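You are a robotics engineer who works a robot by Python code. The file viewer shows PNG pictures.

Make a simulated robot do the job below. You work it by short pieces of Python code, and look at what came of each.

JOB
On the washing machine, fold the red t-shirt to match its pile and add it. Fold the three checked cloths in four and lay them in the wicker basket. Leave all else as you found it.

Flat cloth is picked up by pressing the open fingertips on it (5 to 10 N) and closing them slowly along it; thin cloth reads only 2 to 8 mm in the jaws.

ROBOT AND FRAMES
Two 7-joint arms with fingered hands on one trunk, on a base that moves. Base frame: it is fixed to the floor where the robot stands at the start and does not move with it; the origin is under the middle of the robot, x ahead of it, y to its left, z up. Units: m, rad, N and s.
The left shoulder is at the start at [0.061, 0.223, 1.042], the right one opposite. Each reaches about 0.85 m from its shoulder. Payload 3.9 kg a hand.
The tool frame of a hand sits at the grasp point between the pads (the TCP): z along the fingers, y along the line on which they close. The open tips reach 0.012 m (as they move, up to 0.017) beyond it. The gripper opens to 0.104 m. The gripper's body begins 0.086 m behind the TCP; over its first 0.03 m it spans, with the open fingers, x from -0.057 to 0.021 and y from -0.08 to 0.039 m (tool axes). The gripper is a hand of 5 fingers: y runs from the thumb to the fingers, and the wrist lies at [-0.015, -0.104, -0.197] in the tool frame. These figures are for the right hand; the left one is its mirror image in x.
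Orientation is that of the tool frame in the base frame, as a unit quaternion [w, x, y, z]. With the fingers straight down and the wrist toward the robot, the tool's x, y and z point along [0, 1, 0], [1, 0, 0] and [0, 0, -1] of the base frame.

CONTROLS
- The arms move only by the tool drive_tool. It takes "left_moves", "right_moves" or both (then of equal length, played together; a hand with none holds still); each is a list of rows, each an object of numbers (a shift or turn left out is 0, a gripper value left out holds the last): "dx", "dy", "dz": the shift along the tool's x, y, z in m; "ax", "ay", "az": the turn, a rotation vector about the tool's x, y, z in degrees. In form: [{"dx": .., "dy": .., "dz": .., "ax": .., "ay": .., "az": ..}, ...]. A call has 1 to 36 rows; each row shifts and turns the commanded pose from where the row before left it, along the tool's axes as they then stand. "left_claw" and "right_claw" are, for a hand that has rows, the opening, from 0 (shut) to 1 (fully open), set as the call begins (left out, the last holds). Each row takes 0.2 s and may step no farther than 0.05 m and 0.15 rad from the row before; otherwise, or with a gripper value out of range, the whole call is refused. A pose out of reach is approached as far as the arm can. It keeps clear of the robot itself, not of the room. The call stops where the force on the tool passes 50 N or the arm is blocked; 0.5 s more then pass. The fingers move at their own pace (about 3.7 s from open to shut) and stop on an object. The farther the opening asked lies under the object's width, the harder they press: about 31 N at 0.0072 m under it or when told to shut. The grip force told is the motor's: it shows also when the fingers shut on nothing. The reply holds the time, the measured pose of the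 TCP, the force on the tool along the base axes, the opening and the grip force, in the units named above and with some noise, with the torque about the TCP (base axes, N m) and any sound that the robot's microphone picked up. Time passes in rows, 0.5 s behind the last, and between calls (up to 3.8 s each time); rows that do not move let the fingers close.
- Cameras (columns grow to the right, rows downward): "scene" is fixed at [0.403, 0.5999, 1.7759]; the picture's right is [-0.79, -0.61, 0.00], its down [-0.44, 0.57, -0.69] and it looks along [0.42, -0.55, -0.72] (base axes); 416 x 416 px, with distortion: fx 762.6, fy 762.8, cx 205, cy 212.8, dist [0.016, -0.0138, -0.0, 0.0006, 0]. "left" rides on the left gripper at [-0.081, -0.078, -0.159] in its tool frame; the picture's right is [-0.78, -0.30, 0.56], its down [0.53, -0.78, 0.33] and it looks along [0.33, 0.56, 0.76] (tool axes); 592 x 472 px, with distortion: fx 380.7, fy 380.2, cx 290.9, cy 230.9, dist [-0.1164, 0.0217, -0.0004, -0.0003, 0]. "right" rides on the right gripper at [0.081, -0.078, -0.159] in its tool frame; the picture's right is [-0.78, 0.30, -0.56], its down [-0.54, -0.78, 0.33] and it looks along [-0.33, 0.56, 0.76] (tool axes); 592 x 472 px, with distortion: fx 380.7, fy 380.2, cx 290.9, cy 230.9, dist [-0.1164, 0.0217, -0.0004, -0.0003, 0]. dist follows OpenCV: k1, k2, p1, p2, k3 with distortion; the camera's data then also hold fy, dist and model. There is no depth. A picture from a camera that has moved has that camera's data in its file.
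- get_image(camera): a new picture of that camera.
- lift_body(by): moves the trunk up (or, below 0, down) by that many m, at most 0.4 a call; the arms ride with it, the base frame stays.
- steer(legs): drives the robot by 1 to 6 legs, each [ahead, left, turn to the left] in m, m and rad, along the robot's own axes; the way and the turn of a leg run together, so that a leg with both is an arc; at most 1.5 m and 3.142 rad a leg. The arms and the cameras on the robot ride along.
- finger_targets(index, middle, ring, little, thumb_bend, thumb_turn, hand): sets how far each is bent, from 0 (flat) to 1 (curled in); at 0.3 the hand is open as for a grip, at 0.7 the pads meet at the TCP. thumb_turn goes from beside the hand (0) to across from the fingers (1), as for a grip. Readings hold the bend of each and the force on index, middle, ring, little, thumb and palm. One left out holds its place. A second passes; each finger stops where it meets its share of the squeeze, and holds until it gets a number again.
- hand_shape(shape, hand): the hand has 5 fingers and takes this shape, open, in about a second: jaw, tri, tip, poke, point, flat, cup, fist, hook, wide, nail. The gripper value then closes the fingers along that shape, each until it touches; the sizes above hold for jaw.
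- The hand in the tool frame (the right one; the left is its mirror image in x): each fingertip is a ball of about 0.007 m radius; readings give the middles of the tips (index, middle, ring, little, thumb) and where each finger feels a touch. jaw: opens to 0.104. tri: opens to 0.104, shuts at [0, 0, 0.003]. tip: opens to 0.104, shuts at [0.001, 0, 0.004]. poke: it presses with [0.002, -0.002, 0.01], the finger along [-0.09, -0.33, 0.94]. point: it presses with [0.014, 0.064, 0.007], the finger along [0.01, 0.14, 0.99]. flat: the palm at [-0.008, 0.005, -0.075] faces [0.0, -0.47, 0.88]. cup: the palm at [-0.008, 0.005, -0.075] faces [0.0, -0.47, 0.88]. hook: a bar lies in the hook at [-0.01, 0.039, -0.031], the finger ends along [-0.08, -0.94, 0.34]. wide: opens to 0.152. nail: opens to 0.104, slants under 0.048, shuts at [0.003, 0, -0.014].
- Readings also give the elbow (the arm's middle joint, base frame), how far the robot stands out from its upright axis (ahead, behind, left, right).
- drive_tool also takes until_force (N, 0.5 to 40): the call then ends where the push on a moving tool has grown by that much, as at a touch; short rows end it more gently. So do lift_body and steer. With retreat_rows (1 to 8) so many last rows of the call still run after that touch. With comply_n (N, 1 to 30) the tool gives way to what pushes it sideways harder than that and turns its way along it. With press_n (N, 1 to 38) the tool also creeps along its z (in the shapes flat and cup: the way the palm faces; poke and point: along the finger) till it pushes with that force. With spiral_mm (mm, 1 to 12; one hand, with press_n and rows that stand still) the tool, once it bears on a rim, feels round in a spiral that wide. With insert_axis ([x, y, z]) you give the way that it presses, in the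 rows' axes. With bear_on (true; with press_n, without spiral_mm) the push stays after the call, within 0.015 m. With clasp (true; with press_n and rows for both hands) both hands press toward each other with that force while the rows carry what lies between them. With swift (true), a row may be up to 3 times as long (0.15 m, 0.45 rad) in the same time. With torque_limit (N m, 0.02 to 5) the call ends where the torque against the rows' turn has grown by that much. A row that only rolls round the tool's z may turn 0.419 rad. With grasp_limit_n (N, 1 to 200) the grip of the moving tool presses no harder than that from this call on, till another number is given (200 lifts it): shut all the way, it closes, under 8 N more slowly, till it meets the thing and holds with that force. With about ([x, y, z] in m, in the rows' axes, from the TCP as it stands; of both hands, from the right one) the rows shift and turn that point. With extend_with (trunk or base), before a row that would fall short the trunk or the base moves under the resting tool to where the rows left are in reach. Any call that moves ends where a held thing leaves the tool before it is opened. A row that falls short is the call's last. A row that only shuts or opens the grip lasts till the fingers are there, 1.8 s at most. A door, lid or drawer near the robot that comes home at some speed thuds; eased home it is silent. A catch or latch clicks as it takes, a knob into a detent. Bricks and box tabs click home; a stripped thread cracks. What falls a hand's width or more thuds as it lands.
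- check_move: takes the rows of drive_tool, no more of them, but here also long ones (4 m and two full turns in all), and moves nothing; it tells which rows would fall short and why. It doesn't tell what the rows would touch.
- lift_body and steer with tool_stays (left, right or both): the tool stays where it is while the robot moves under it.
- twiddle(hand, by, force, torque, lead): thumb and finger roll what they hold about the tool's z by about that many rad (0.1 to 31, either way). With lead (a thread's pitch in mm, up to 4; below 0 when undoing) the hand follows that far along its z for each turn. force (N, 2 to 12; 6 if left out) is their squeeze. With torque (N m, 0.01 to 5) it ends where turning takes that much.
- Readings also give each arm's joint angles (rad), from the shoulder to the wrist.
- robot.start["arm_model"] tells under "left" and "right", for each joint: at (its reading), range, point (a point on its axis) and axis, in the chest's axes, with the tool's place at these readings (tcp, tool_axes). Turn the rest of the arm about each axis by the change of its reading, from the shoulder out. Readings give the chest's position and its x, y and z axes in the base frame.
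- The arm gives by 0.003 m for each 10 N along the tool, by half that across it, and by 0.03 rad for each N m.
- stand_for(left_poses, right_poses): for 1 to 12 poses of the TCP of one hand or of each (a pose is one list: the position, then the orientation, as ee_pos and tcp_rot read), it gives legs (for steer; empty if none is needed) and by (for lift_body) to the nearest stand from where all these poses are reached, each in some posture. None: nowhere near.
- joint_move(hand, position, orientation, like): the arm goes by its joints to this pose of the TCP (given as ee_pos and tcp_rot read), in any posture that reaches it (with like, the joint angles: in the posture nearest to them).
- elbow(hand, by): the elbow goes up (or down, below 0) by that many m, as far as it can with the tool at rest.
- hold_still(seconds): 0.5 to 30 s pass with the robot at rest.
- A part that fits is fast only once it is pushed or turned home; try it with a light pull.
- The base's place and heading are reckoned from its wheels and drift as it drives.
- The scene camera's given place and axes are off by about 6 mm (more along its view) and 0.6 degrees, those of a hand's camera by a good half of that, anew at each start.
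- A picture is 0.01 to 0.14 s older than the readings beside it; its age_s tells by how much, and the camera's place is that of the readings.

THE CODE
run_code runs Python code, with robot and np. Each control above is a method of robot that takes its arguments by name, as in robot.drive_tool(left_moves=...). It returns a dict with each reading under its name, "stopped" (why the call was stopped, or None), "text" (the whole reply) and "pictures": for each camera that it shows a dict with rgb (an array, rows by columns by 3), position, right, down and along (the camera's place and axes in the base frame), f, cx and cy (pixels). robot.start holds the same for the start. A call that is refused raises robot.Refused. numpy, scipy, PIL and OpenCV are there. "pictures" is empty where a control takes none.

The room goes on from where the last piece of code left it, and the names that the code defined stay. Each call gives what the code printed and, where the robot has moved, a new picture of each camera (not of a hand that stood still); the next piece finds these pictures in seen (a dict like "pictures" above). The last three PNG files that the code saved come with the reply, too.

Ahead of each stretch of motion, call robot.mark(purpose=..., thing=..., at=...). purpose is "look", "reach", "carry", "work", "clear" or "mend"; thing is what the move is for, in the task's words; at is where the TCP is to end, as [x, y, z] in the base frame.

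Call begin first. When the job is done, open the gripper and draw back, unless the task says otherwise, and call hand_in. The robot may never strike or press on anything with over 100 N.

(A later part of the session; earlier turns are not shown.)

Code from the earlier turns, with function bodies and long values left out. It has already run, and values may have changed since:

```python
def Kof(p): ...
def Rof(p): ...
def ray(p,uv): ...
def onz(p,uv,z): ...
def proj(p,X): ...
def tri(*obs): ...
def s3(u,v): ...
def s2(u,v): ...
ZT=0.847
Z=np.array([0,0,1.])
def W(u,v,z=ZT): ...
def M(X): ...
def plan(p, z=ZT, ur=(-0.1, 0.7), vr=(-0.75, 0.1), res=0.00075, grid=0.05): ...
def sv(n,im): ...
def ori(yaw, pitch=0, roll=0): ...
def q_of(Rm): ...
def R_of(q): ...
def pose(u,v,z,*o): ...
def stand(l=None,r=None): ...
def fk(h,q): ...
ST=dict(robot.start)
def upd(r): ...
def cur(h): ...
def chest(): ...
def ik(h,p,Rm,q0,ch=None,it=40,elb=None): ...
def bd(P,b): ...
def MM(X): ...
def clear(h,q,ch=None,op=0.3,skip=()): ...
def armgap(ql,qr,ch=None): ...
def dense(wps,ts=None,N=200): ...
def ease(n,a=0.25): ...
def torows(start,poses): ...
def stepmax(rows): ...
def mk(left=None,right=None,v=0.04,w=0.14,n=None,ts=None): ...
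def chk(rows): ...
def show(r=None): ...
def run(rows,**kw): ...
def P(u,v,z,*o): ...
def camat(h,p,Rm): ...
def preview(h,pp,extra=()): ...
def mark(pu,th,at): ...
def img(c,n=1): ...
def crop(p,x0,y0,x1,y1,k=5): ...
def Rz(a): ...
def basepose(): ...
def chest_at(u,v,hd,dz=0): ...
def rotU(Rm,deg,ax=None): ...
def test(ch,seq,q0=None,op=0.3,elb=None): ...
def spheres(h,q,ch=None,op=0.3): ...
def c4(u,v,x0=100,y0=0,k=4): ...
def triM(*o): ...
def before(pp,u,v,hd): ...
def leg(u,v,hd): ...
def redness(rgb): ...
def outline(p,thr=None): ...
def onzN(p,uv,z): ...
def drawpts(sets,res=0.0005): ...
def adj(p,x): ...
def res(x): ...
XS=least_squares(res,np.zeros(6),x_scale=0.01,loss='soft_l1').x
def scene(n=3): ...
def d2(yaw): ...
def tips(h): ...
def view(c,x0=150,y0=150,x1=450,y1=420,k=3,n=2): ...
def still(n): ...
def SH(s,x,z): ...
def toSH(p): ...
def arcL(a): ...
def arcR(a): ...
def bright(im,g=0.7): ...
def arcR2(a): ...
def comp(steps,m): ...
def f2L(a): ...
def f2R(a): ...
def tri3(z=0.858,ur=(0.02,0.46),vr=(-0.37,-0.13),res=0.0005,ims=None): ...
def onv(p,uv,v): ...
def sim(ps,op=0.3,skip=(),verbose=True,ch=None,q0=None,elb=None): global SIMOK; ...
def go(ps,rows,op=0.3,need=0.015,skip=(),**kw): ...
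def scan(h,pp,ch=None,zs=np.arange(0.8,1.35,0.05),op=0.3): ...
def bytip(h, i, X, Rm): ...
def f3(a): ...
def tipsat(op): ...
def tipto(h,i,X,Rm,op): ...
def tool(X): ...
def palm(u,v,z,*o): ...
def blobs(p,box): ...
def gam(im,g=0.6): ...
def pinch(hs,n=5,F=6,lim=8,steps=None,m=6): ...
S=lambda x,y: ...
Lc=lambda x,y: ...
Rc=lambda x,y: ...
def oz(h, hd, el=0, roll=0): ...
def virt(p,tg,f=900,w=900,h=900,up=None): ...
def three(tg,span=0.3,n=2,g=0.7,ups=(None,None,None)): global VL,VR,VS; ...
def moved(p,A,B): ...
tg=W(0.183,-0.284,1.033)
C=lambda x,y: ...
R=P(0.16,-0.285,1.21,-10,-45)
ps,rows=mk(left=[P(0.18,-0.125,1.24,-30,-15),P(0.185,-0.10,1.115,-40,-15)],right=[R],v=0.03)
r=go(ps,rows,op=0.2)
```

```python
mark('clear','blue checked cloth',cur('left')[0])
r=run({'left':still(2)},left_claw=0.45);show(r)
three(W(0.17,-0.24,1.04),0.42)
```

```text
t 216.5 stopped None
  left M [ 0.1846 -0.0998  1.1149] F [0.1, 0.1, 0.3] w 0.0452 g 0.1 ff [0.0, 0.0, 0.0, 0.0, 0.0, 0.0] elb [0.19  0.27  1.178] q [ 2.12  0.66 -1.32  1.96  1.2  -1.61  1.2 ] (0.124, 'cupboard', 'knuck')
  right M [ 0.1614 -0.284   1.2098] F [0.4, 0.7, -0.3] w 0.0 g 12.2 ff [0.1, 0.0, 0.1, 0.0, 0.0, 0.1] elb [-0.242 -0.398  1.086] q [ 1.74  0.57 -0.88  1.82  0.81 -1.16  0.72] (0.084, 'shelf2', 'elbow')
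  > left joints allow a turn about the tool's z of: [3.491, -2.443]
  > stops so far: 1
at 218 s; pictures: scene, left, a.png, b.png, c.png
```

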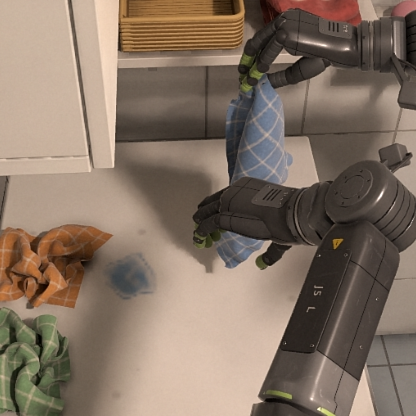

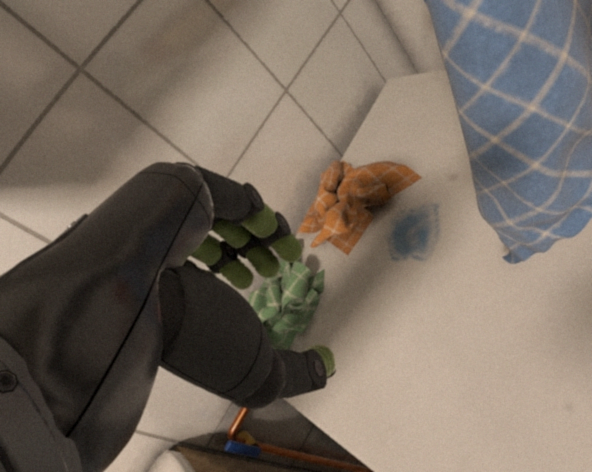

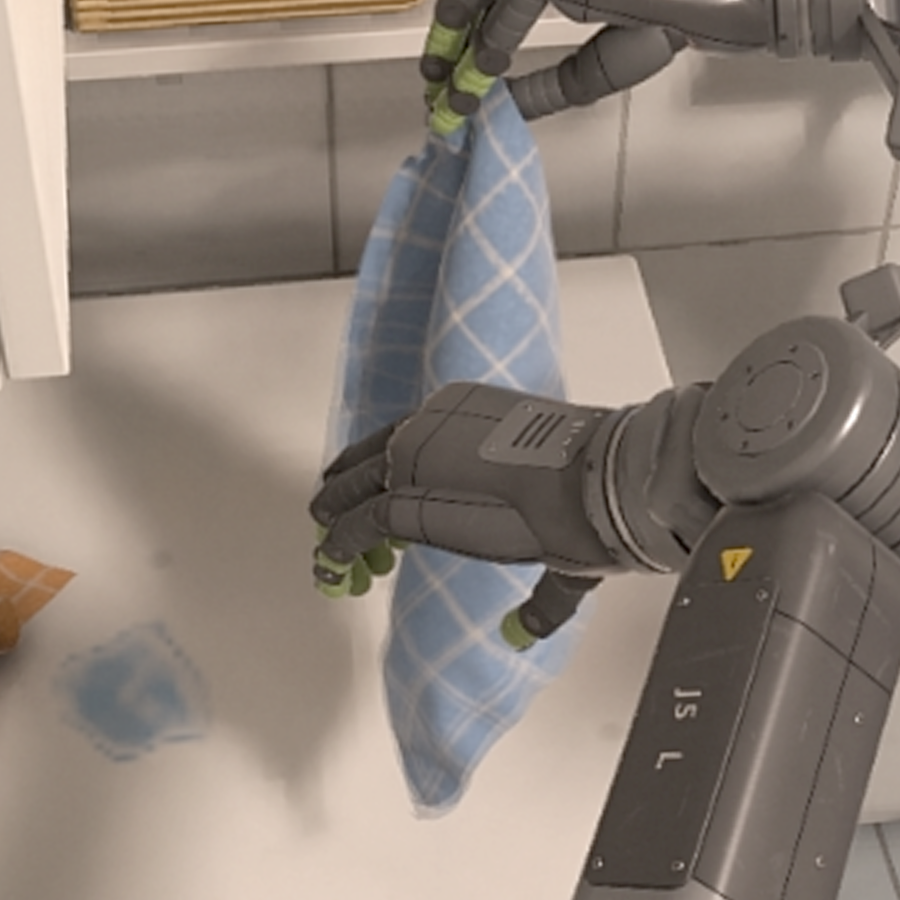

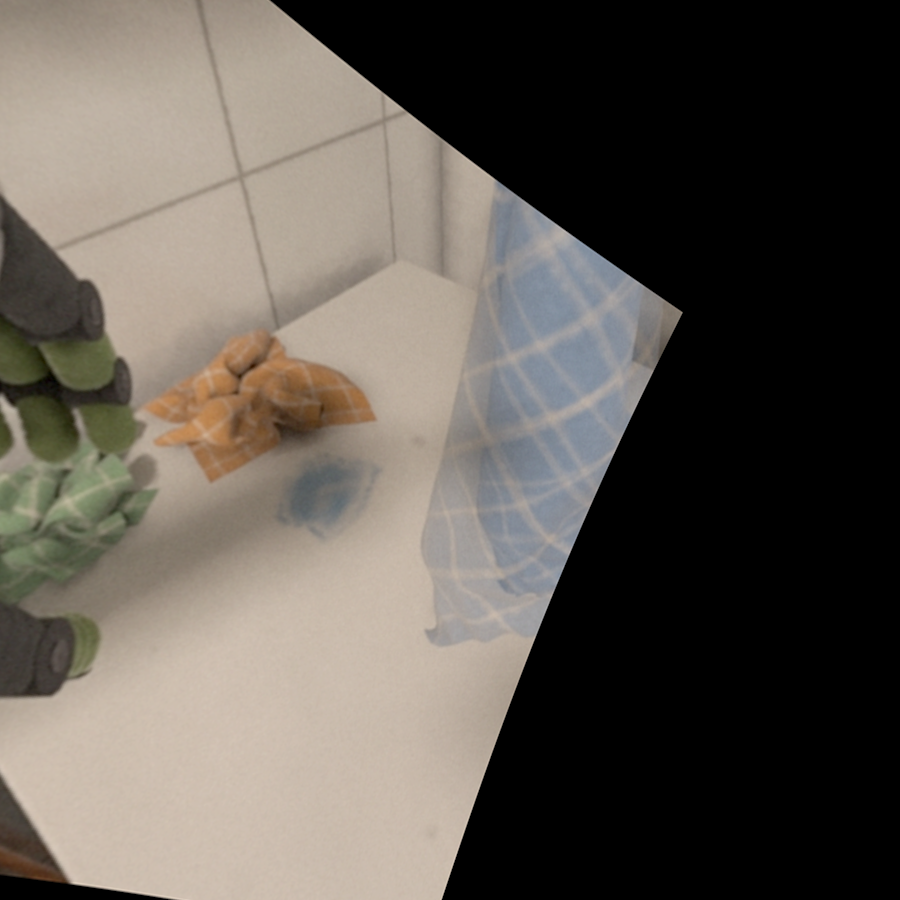

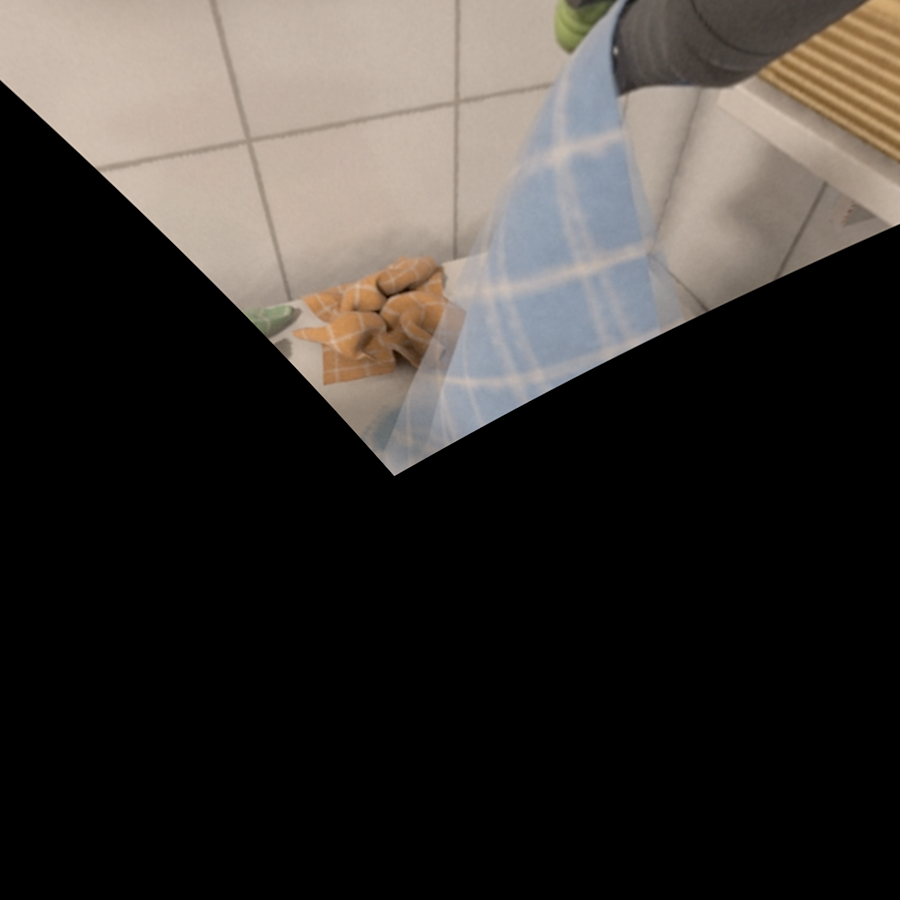

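```python
three(W(0.17,-0.25,1.02),0.42,n=1)
```

```text
at 223 s; pictures: a.png, b.png, c.png
```

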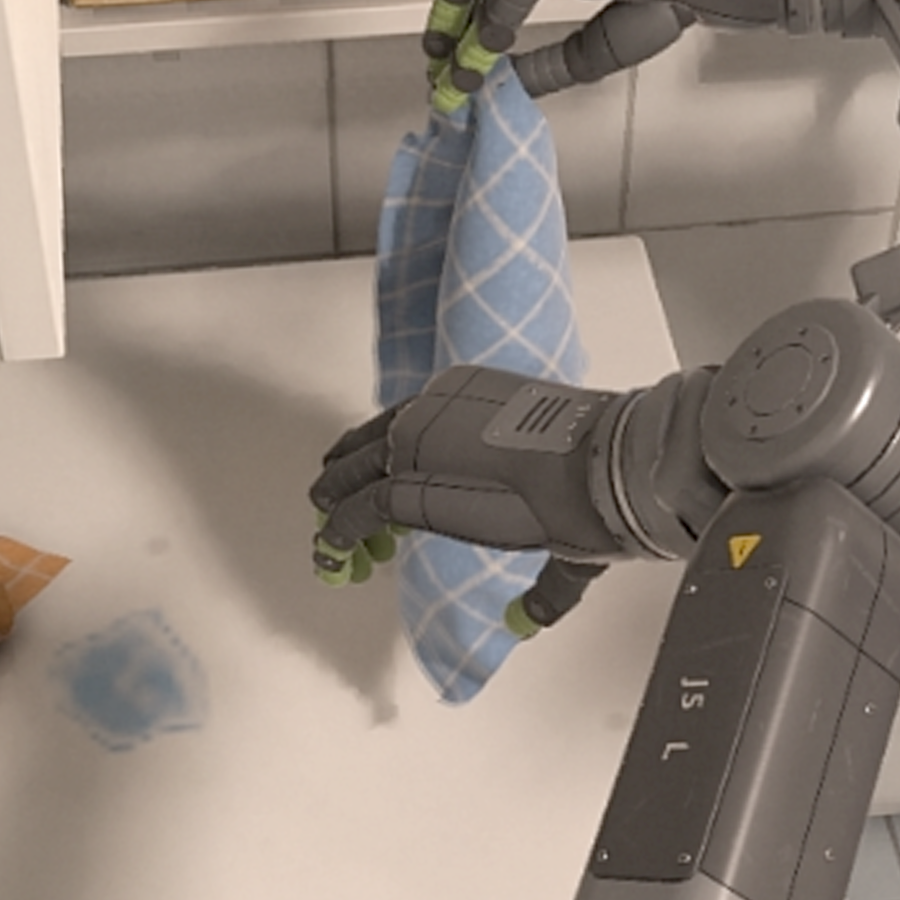

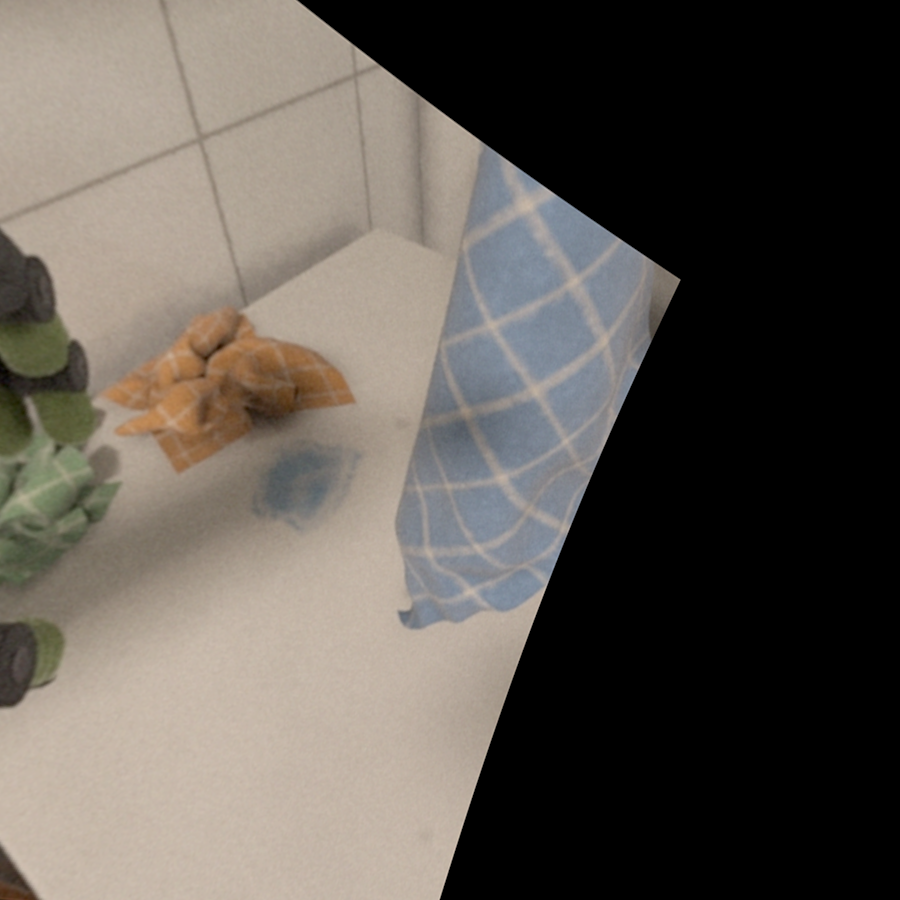

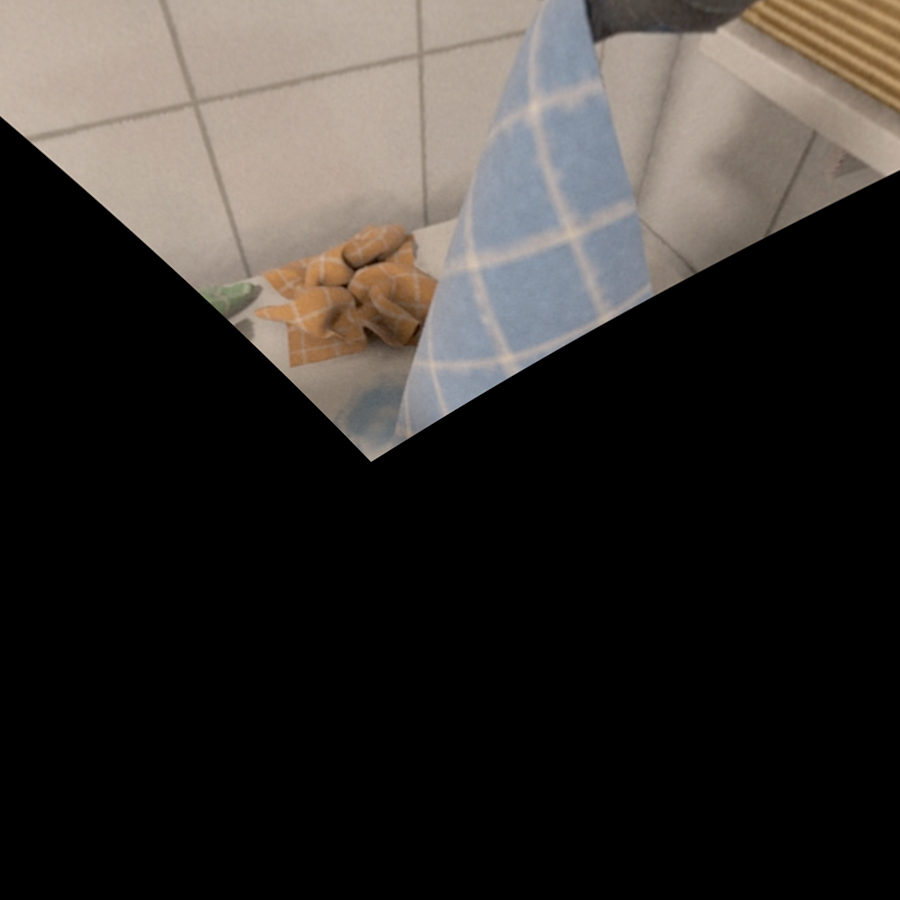

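```python
ps_=adj(seen['scene'],XS)
sv('a.png',bright(crop(ps_,200,60,320,280,4)))
for z in (0.95,0.98,1.0,1.02): print(np.round(M(onz(ps_,(292,160),z)),3))
for yaw,pit in((-70,-35),(-85,-30),(-85,-45)):
    R=P(0.2,-0.27,1.22,yaw,pit)
    print(yaw,pit,scan('right',R,zs=np.arange(0.9,1.35,0.05)))
for hd in(-60,-45,-30,-15):
    L=(W(0.16,-0.22,0.99),oz('left',hd,-15))
    print(hd,scan('left',L,zs=np.arange(0.8,1.35,0.05)))
```

```text
[ 0.069 -0.417  0.95 ]
[ 0.076 -0.384  0.98 ]
[ 0.08  -0.361  1.   ]
[ 0.085 -0.339  1.02 ]
-70 -35 ['1.10:0.063', '1.20:0.063', '1.25:0.063', '1.30:0.063']
-85 -30 ['1.25:0.015']
-85 -45 ['1.25:0.021']
-60 ['0.80:0.003', '0.85:0.014', '0.90:-0.011', '0.95:0.017', '1.00:0.061']
-45 ['0.85:-0.002']
-30 []
-15 []
at 223 s; pictures: a.png
```

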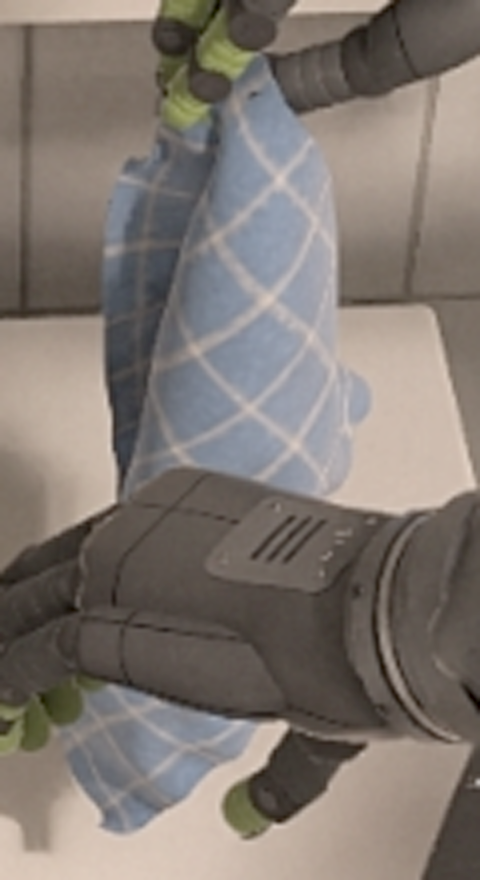

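```python
Rw=[P(0.195,-0.21,1.215,-12,-45),P(0.215,-0.165,1.19,-14,-45),P(0.215,-0.20,1.12,-14,-42),P(0.21,-0.285,1.015,-12,-38),P(0.195,-0.39,0.92,-10,-35)]
Lw=[P(0.13,0.0,1.09,-42,-12),P(0.09,0.04,1.05,-45,-10),P(0.07,0.03,1.02,-45,-8),P(0.06,-0.02,0.99,-45,-6),P(0.055,-0.09,0.96,-45,-5)]
ps,rows=mk(left=Lw,right=Rw,v=0.024,ts=[0,1.2,2.1,3,4,5.2])
sim(ps,0.45);chk(rows)
```

```text
sim left n 40 err 0.0362 lim 0.02 (0.125, 'cupboard', 'knuck', 0) q [ 1.95  0.52 -1.46  2.33  1.14 -1.64  1.62] elbow [0.199 0.215 1.135]
 sim right n 40 err 0.0002 lim 0.64 (0.079, 'shelf2', 'elbow', 37) q [ 1.36  0.74 -1.19  1.62  0.64 -0.58  0.7 ] elbow [-0.302 -0.409  0.984]
 gap (0.043, 'cam', 'cam', 0)
 check: ['left hand would fall short: row 17, 18, 19, 21 (row 17: joint 4 at its end (1 is at the shoulder); short by 0.005 m and 0.0 rad; another posture of the arm reaches the last pose; with extend_with the robot looks for a place from which the rows are in reach)']
at 227 s; pictures: scene
```

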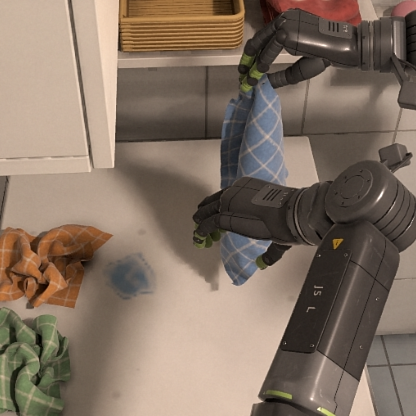

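```python
Lw=[P(0.14,-0.02,1.04,-42,-8),P(0.12,0.0,0.99,-45,-3),P(0.11,-0.005,0.97,-45,-2),P(0.09,-0.035,0.96,-45,-2),P(0.065,-0.085,0.955,-45,-2)]
ps,rows=mk(left=Lw,right=Rw,v=0.027,ts=[0,1.2,2.1,3,4,5.2])
mark('work','blue checked cloth (spread it)',Rw[-1][0])
r=go(ps,rows,op=0.45)
```

```text
sim left n 36 err 0.0002 lim 0.09 (0.126, 'cupboard', 'knuck', 0) q [ 1.91  0.56 -1.44  2.3   1.17 -1.64  1.55] elbow [0.203 0.226 1.124]
 sim right n 36 err 0.0002 lim 0.64 (0.079, 'shelf2', 'elbow', 33) q [ 1.36  0.74 -1.19  1.62  0.64 -0.58  0.7 ] elbow [-0.302 -0.409  0.984]
 gap (0.042, 'cam', 'cam', 0)
 check: ['every row is in reach']
t 234.9 stopped None
  left M [ 0.0658 -0.0858  0.9545] F [-0.2, -0.2, 0.1] w 0.0452 g 0.0 ff [0.0, 0.0, 0.0, 0.1, 0.1, 0.0] elb [0.201 0.227 1.128] q [ 1.92  0.56 -1.45  2.31  1.16 -1.63  1.56] (0.148, 'machine', 'thumbbase')
  right M [ 0.1953 -0.3911  0.9198] F [0.6, 1.0, -0.6] w 0.0 g 11.9 ff [0.0, 0.1, 0.0, 0.1, 0.0, 0.0] elb [-0.303 -0.408  0.983] q [ 1.35  0.74 -1.18  1.62  0.65 -0.58  0.68] (0.079, 'shelf2', 'elbow')
  > left joints allow a turn about the tool's z of: [4.189, -2.269]
  > right joints allow a turn about the tool's z of: [3.142, -0.175]
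  > stops so far: 1
at 235 s; pictures: scene, right, left
```

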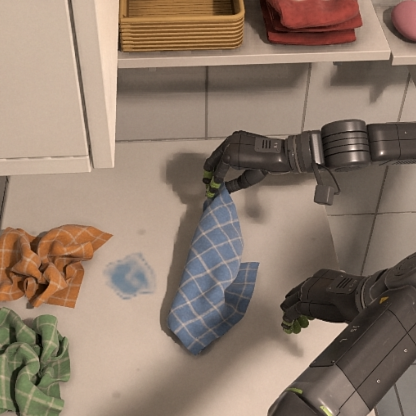

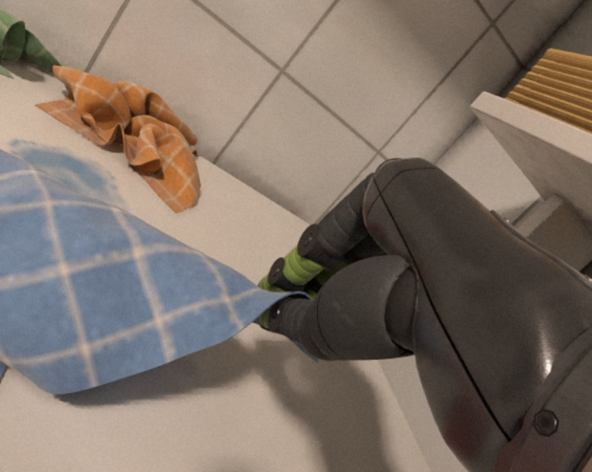

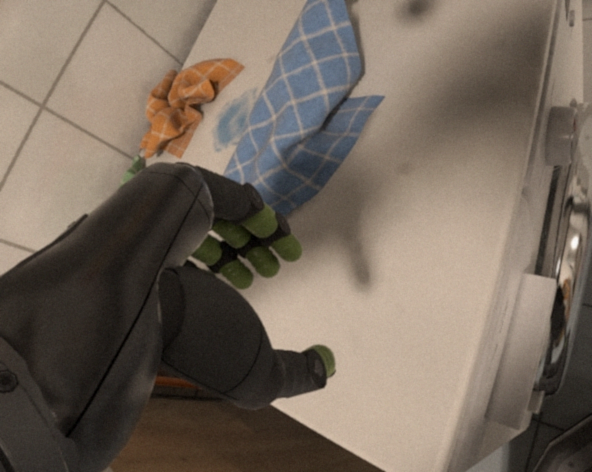

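```python
p=scene(4);pl=img('left',3)
sv('a.png',plan(p,ZT+0.003,(0.02,0.42),(-0.45,-0.05),0.0004))
sv('b.png',plan(pl,ZT+0.003,(0.02,0.42),(-0.45,-0.05),0.0004))
print(triM((p,(259,262)),(pl,(384,96))))
```

```text
(array([ 0.1299, -0.292 ,  0.8476]), [0.0011, 0.0011])
at 240 s; pictures: a.png, b.png
```

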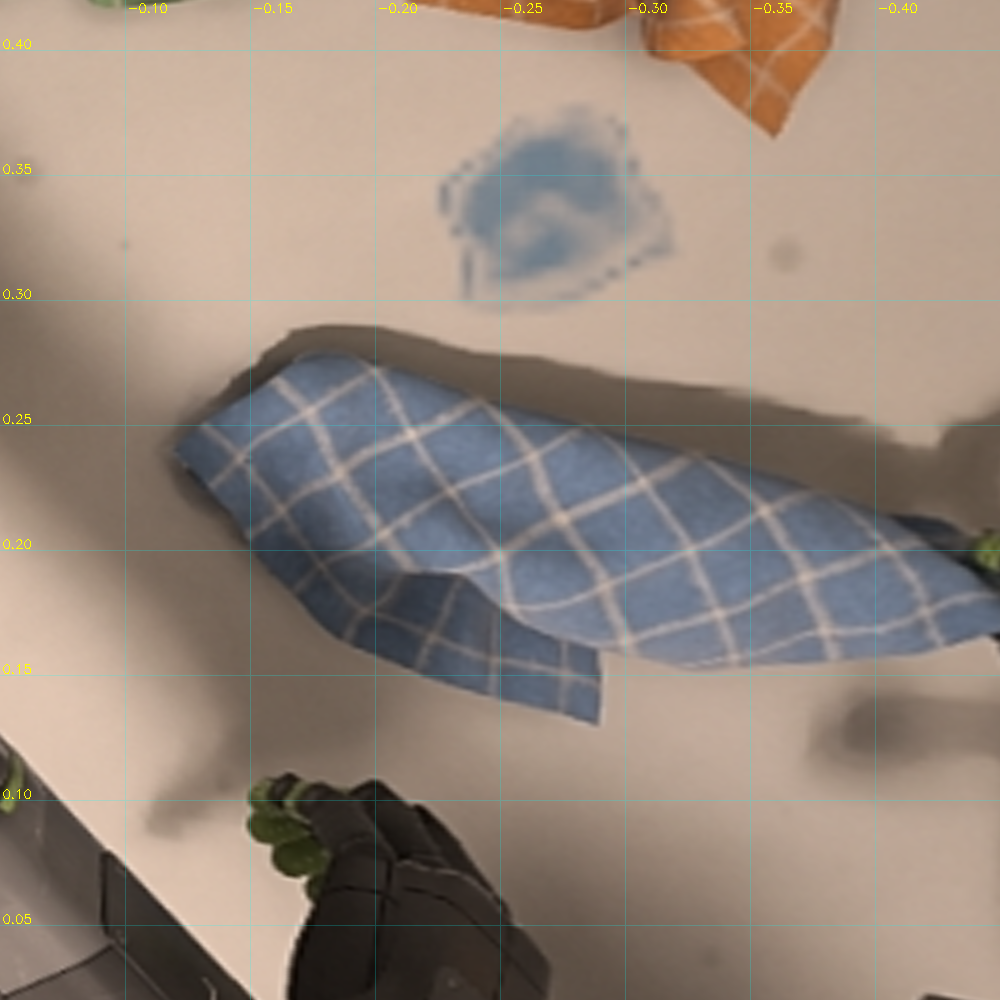

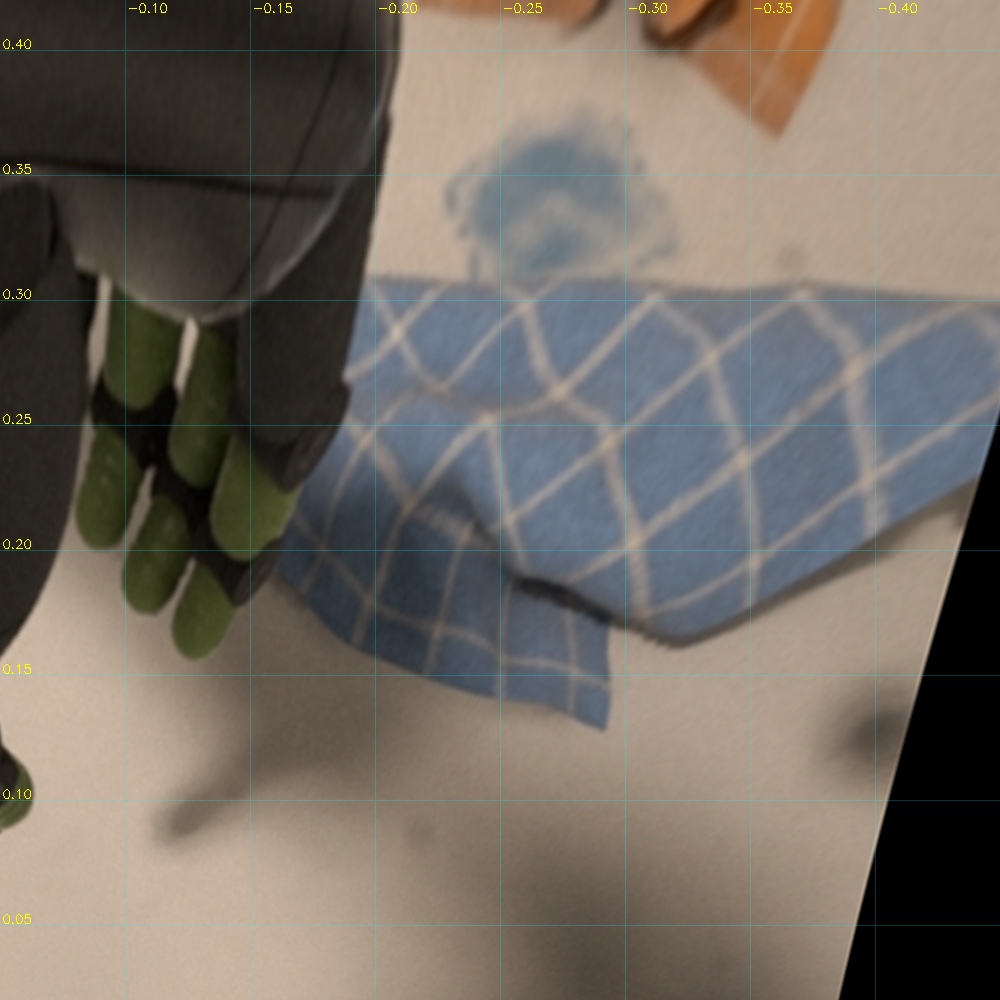

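```python
OP=0.3
def thumbat(u,v,z,*o,op=None): return tipto('left',4,W(u,v,z),ori(*o),OP if op is None else op)
L1=thumbat(0.147,-0.277,0.868,-80,-30)
ps,rows=mk(left=[thumbat(0.115,-0.22,0.915,-70,-22),L1],v=0.03)
qs=sim(ps,OP);chk(rows)
# the drag that follows
L2=[thumbat(0.12,-0.245,0.858,-75,-25),thumbat(0.09,-0.22,0.858,-65,-15)]
R2=[P(0.15,-0.405,0.91,-8,-35),P(0.045,-0.39,0.90,-5,-35)]
fl=dense([L1]+L2);fr=dense([cur('right')]+R2)
ps2={'left':[fl(s) for s in ease(12)],'right':[fr(s) for s in ease(12)]}
sim(ps2,OP,q0=qs)
print(scan('right',R2[-1],zs=np.arange(0.75,1.35,0.05)))
```

```text
sim left n 11 err 0.0000 lim 0.22 (0.048, 'machine', 'thumbbase', 10) q [ 1.58  0.45 -1.59  1.68  0.55 -0.55  1.  ] elbow [0.198 0.188 1.025]
 gap (0.043, 'knuck', 'cam', 6)
 check: ['every row is in reach']
 sim left n 12 err 0.0001 lim 0.60 (0.042, 'machine', 'thumbbase', 3) q [ 1.62  0.39 -1.57  1.91  0.64 -1.13  1.2 ] elbow [0.194 0.17  1.035]
 sim right n 12 err 0.0002 lim 0.49 (0.061, 'machine', 'thumbbase', 9) q [ 1.2   1.21 -1.17  2.02  0.73 -0.39  0.68] elbow [-0.456 -0.414  1.008]
 gap (0.052, 'fing', 'thumbbase', 0)
['0.80:0.063', '0.85:0.063', '0.90:0.063', '0.95:0.063', '1.00:0.063', '1.05:0.063', '1.10:0.062']
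at 244 s; pictures: scene
```

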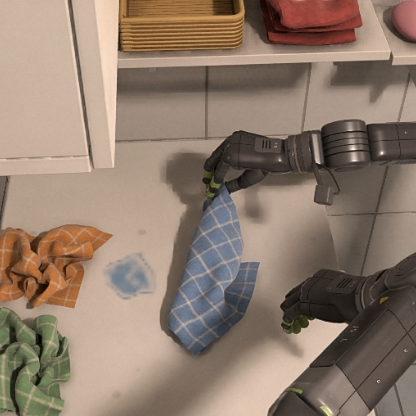

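```python
mark('reach','corner of the blue checked cloth',L1[0])
r=go(ps,rows,op=OP,left_claw=OP)
if r and not r['stopped']:
    p0,R0=cur('left')
    rows={'left':torows((p0,R0),[(p0-Z*0.002*(i+1),R0) for i in range(8)])}
    r=run(rows,until_force=2);show(r);print(tips('left'))
    sv('a.png',bright(view('left',200,180,450,420,4)))
```

```text
sim left n 11 err 0.0000 lim 0.22 (0.048, 'machine', 'thumbbase', 10) q [ 1.58  0.45 -1.59  1.68  0.55 -0.55  1.  ] elbow [0.198 0.188 1.025]
 gap (0.043, 'knuck', 'cam', 6)
 check: ['every row is in reach']
t 246.5 stopped None
  left M [ 0.1492 -0.2957  0.8822] F [0.4, -0.5, -0.2] w 0.0323 g 0.0 ff [0.1, 0.1, 0.1, 0.0, 0.1, 0.0] elb [0.198 0.19  1.023] q [ 1.57  0.45 -1.58  1.69  0.55 -0.56  0.99] (0.05, 'machine', 'thumbbase')
  right M [ 0.1951 -0.391   0.9199] F [0.5, 0.8, -0.5] w 0.0 g 11.5 ff [0.1, 0.1, 0.1, 0.0, 0.1, 0.0] elb [-0.303 -0.408  0.984] q [ 1.35  0.74 -1.18  1.62  0.65 -0.58  0.69] (0.079, 'shelf2', 'elbow')
  > left joints allow a turn about the tool's z of: [3.142, -2.793]
  > stops so far: 1
t 248.6 stopped stopped in row 7 (left hand): the force on the tool changed by as much as was asked; the commanded pose now lies on the row's line, as far along as the tool got
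  left M [ 0.1493 -0.2961  0.8733] F [0.4, -0.9, 0.9] w 0.0309 g 0.1 ff [0.1, 0.0, 0.0, 0.0, 0.7, 0.1] elb [0.196 0.19  1.016] q [ 1.54  0.45 -1.58  1.68  0.52 -0.56  1.  ] (0.041, 'machine', 'thumbbase')
  right M [ 0.1952 -0.3911  0.9196] F [0.5, 0.7, -0.4] w 0.0 g 11.8 ff [0.1, 0.0, 0.1, 0.2, 0.0, 0.1] elb [-0.303 -0.408  0.983] q [ 1.35  0.74 -1.18  1.62  0.65 -0.58  0.69] (0.079, 'shelf2', 'elbow')
  > left joints allow a turn about the tool's z of: [3.142, -2.967]
  > stops so far: 1
  > stopped in row 7 (left hand): the force on the tool changed by as much as was asked; the commanded pose now lies on the row's line, as far along as the tool got
[[ 0.1462 -0.3184  0.8813]
 [ 0.1642 -0.3155  0.8807]
 [ 0.1791 -0.311   0.8848]
 [ 0.1942 -0.3049  0.8961]
 [ 0.1456 -0.278   0.8591]]
at 249 s; pictures: scene, left, a.png
```

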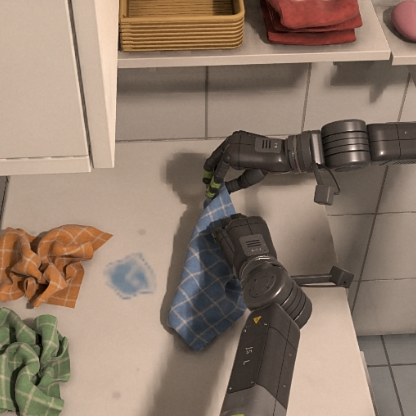

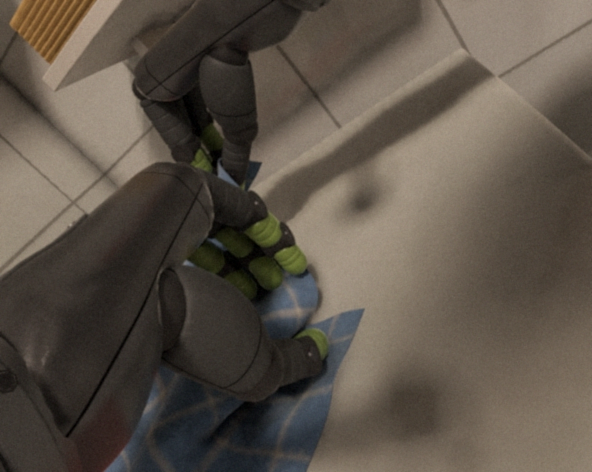

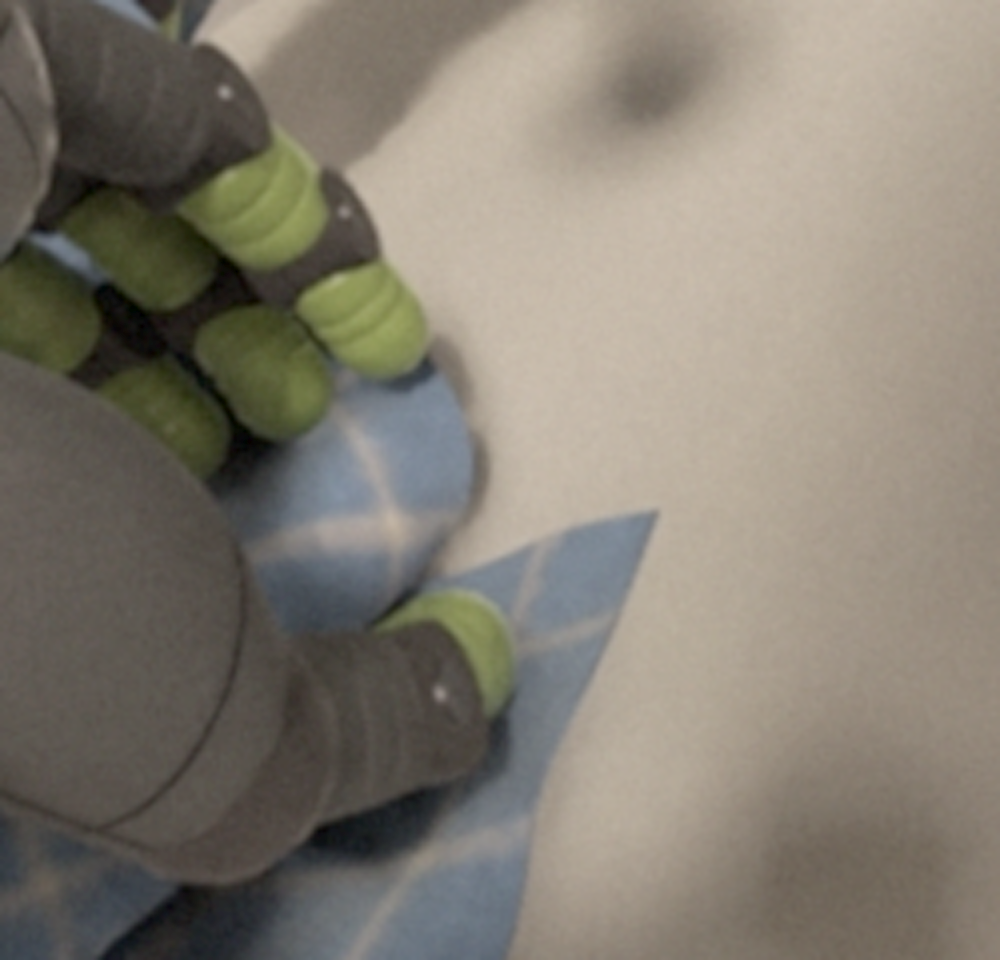

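```python
L2=[thumbat(0.115,-0.243,0.8575,-75,-25),thumbat(0.085,-0.215,0.8575,-65,-15)]
R2=[P(0.16,-0.405,0.91,-8,-35),P(0.05,-0.395,0.90,-5,-35)]
ps,rows=mk(left=L2,right=R2,v=0.015,ts=[0,1,2])
mark('work','blue checked cloth (spread it)',L2[-1][0])
r=go(ps,rows,op=OP)
p=scene(3);pl=img('left',2)
sv('a.png',plan(p,ZT+0.003,(0.0,0.4),(-0.48,-0.08),0.0004))
sv('b.png',plan(pl,ZT+0.003,(0.0,0.25),(-0.42,-0.12),0.0003))
```

```text
sim left n 22 err 0.0002 lim 0.58 (0.039, 'machine', 'thumbbase', 0) q [ 1.59  0.4  -1.56  1.94  0.62 -1.15  1.2 ] elbow [0.194 0.172 1.03 ]
 sim right n 22 err 0.0002 lim 0.52 (0.061, 'machine', 'thumbbase', 19) q [ 1.21  1.2  -1.19  1.99  0.76 -0.38  0.65] elbow [-0.451 -0.415  1.008]
 gap (0.05, 'fing', 'thumbbase', 0)
 check: ['every row is in reach']
t 253.9 stopped None
  left M [ 0.0946 -0.2346  0.8686] F [2.1, -0.1, 5.8] w 0.034 g 0.2 ff [0.1, 0.0, 0.0, 0.0, 5.1, 0.0] elb [0.195 0.174 1.03 ] q [ 1.59  0.4  -1.55  1.94  0.63 -1.16  1.2 ] (0.052, 'machine', 'thumbbase')
  right M [ 0.0494 -0.3947  0.9005] F [0.6, 0.5, -0.2] w 0.0 g 11.9 ff [0.0, 0.0, 0.0, 0.0, 0.0, 0.0] elb [-0.453 -0.413  1.007] q [ 1.19  1.2  -1.16  2.    0.76 -0.39  0.65] (0.064, 'machine', 'thumbbase')
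  > left joints allow a turn about the tool's z of: [3.665, -2.094]
  > right joints allow a turn about the tool's z of: [2.618, 0.0]
  > stops so far: 1
at 254 s; pictures: scene, right, left, a.png, b.png
```

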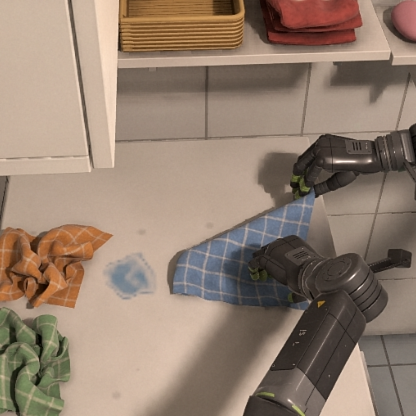

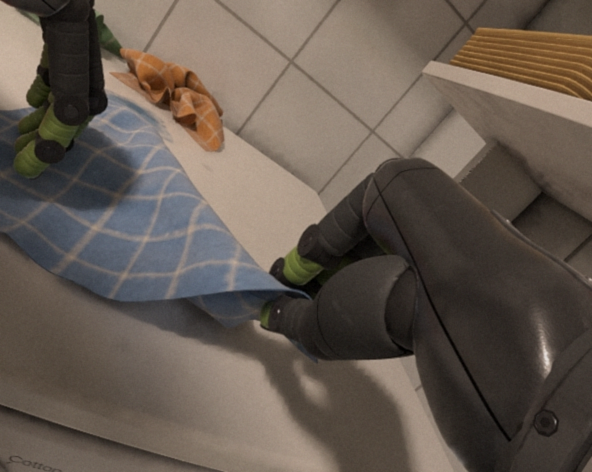

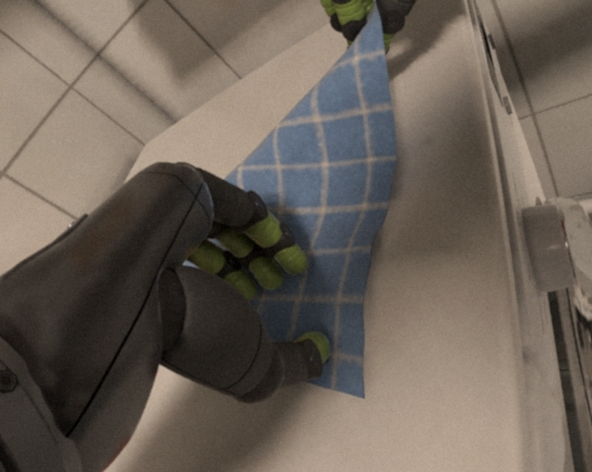

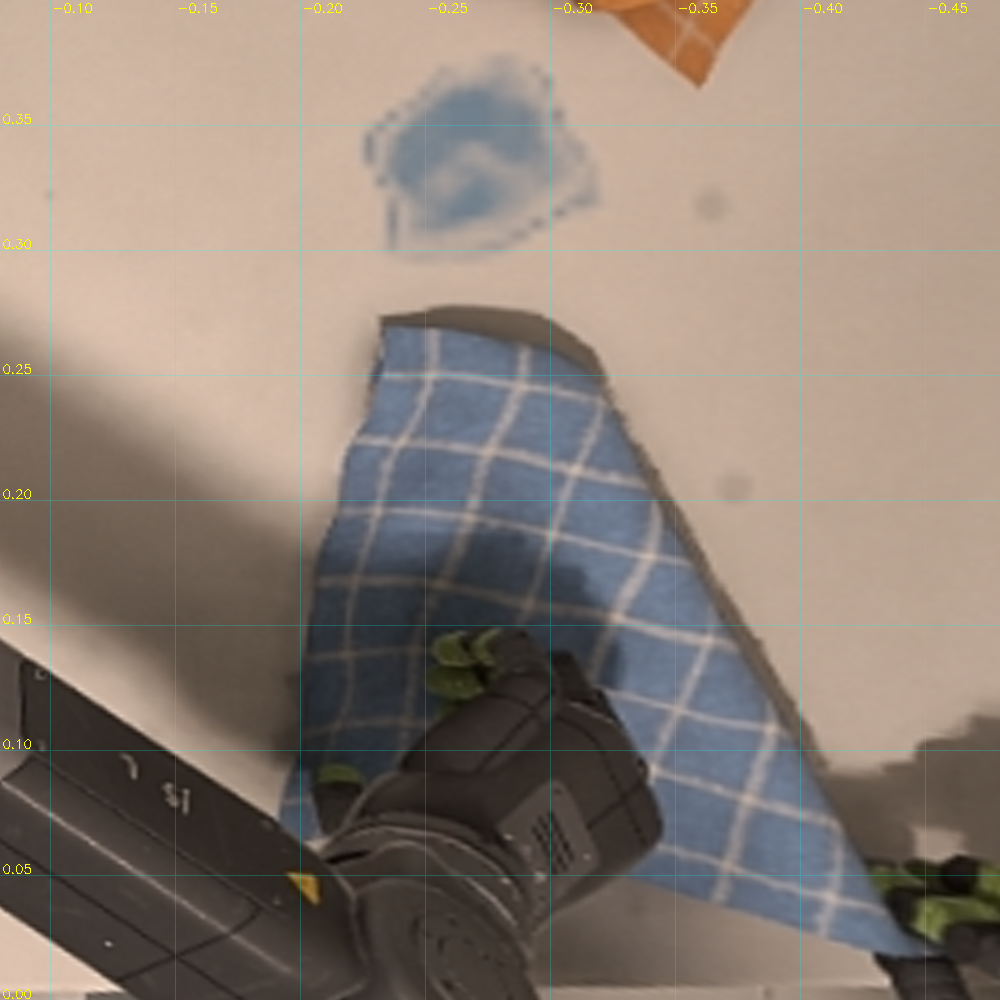

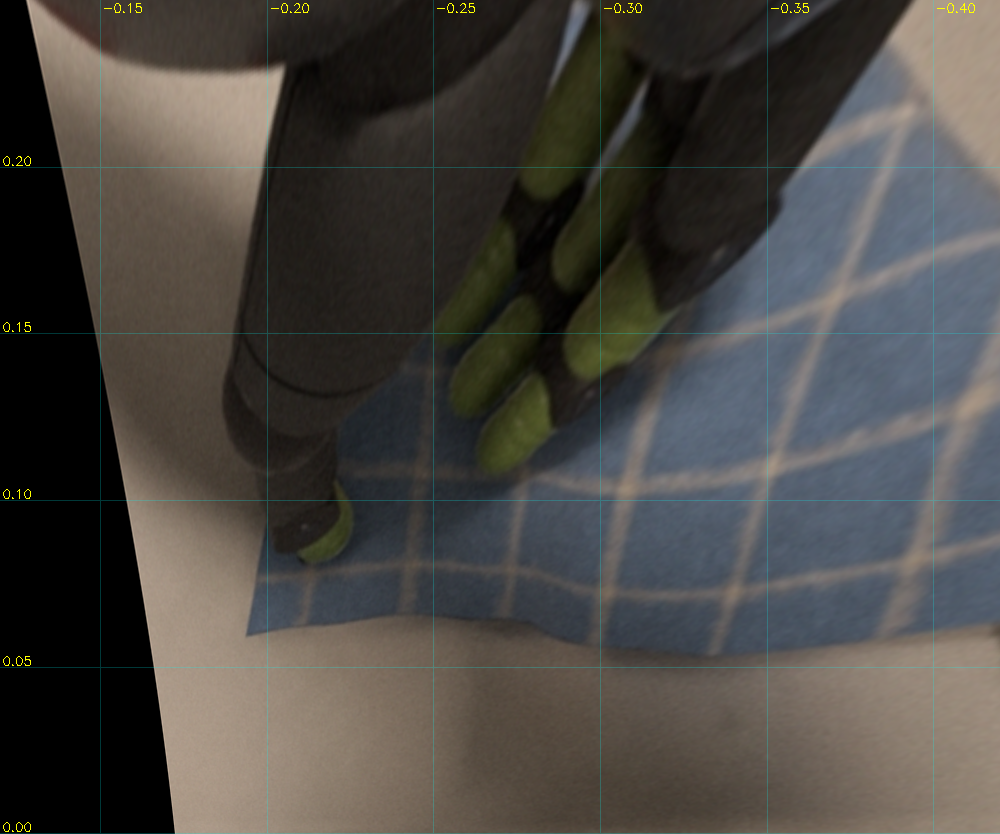

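```python
Lp=P(0.082,-0.220,0.867,-50,-1.5)
p0,R0=cur('left')
ps,rows=mk(left=[(p0+0.001*Z,R0),P(0.089,-0.229,0.875,-58,-8),Lp],right=[P(0.05,-0.383,0.898,-5,-35),P(0.05,-0.376,0.896,-5,-35),P(0.05,-0.373,0.895,-5,-35)],v=0.012,w=0.07,ts=[0,1,2,3])
mark('reach','corner of the blue checked cloth',Lp[0])
r=go(ps,rows,op=OP)
pl=img('left',2);sv('b.png',plan(pl,ZT+0.003,(0.0,0.2),(-0.35,-0.13),0.00025));print(tips('left'))
```

```text
sim left n 13 err 0.0001 lim 0.55 (0.05, 'machine', 'thumbbase', 0) q [ 1.64  0.27 -1.51  1.84  0.86 -1.45  1.33] elbow [0.18  0.132 1.046]
 sim right n 13 err 0.0001 lim 0.46 (0.057, 'machine', 'thumbbase', 9) q [ 1.13  1.17 -1.11  2.05  0.64 -0.44  0.74] elbow [-0.449 -0.413  0.995]
 gap (0.058, 'cam', 'cam', 12)
 check: ['every row is in reach']
t 258.3 stopped None
  left M [ 0.0821 -0.2197  0.8645] F [0.3, -0.1, -0.1] w 0.032 g 0.0 ff [0.0, 0.0, 0.0, 0.1, 0.0, 0.0] elb [0.182 0.134 1.046] q [ 1.65  0.27 -1.52  1.85  0.86 -1.45  1.34] (0.059, 'machine', 'thumbbase')
  right M [ 0.0506 -0.373   0.8944] F [0.6, 0.5, -0.3] w 0.0 g 12.6 ff [0.1, 0.0, 0.0, 0.0, 0.0, 0.1] elb [-0.449 -0.412  0.995] q [ 1.13  1.18 -1.11  2.06  0.65 -0.44  0.73] (0.058, 'machine', 'thumbbase')
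  > left joints allow a turn about the tool's z of: [3.316, -2.269]
  > right joints allow a turn about the tool's z of: [1.745, -0.175]
  > stops so far: 1
[[ 0.0912 -0.2415  0.8611]
 [ 0.1052 -0.2298  0.8605]
 [ 0.1174 -0.2202  0.8652]
 [ 0.1311 -0.212   0.8767]
 [ 0.0676 -0.2023  0.8611]]
at 259 s; pictures: scene, right, left, b.png
```

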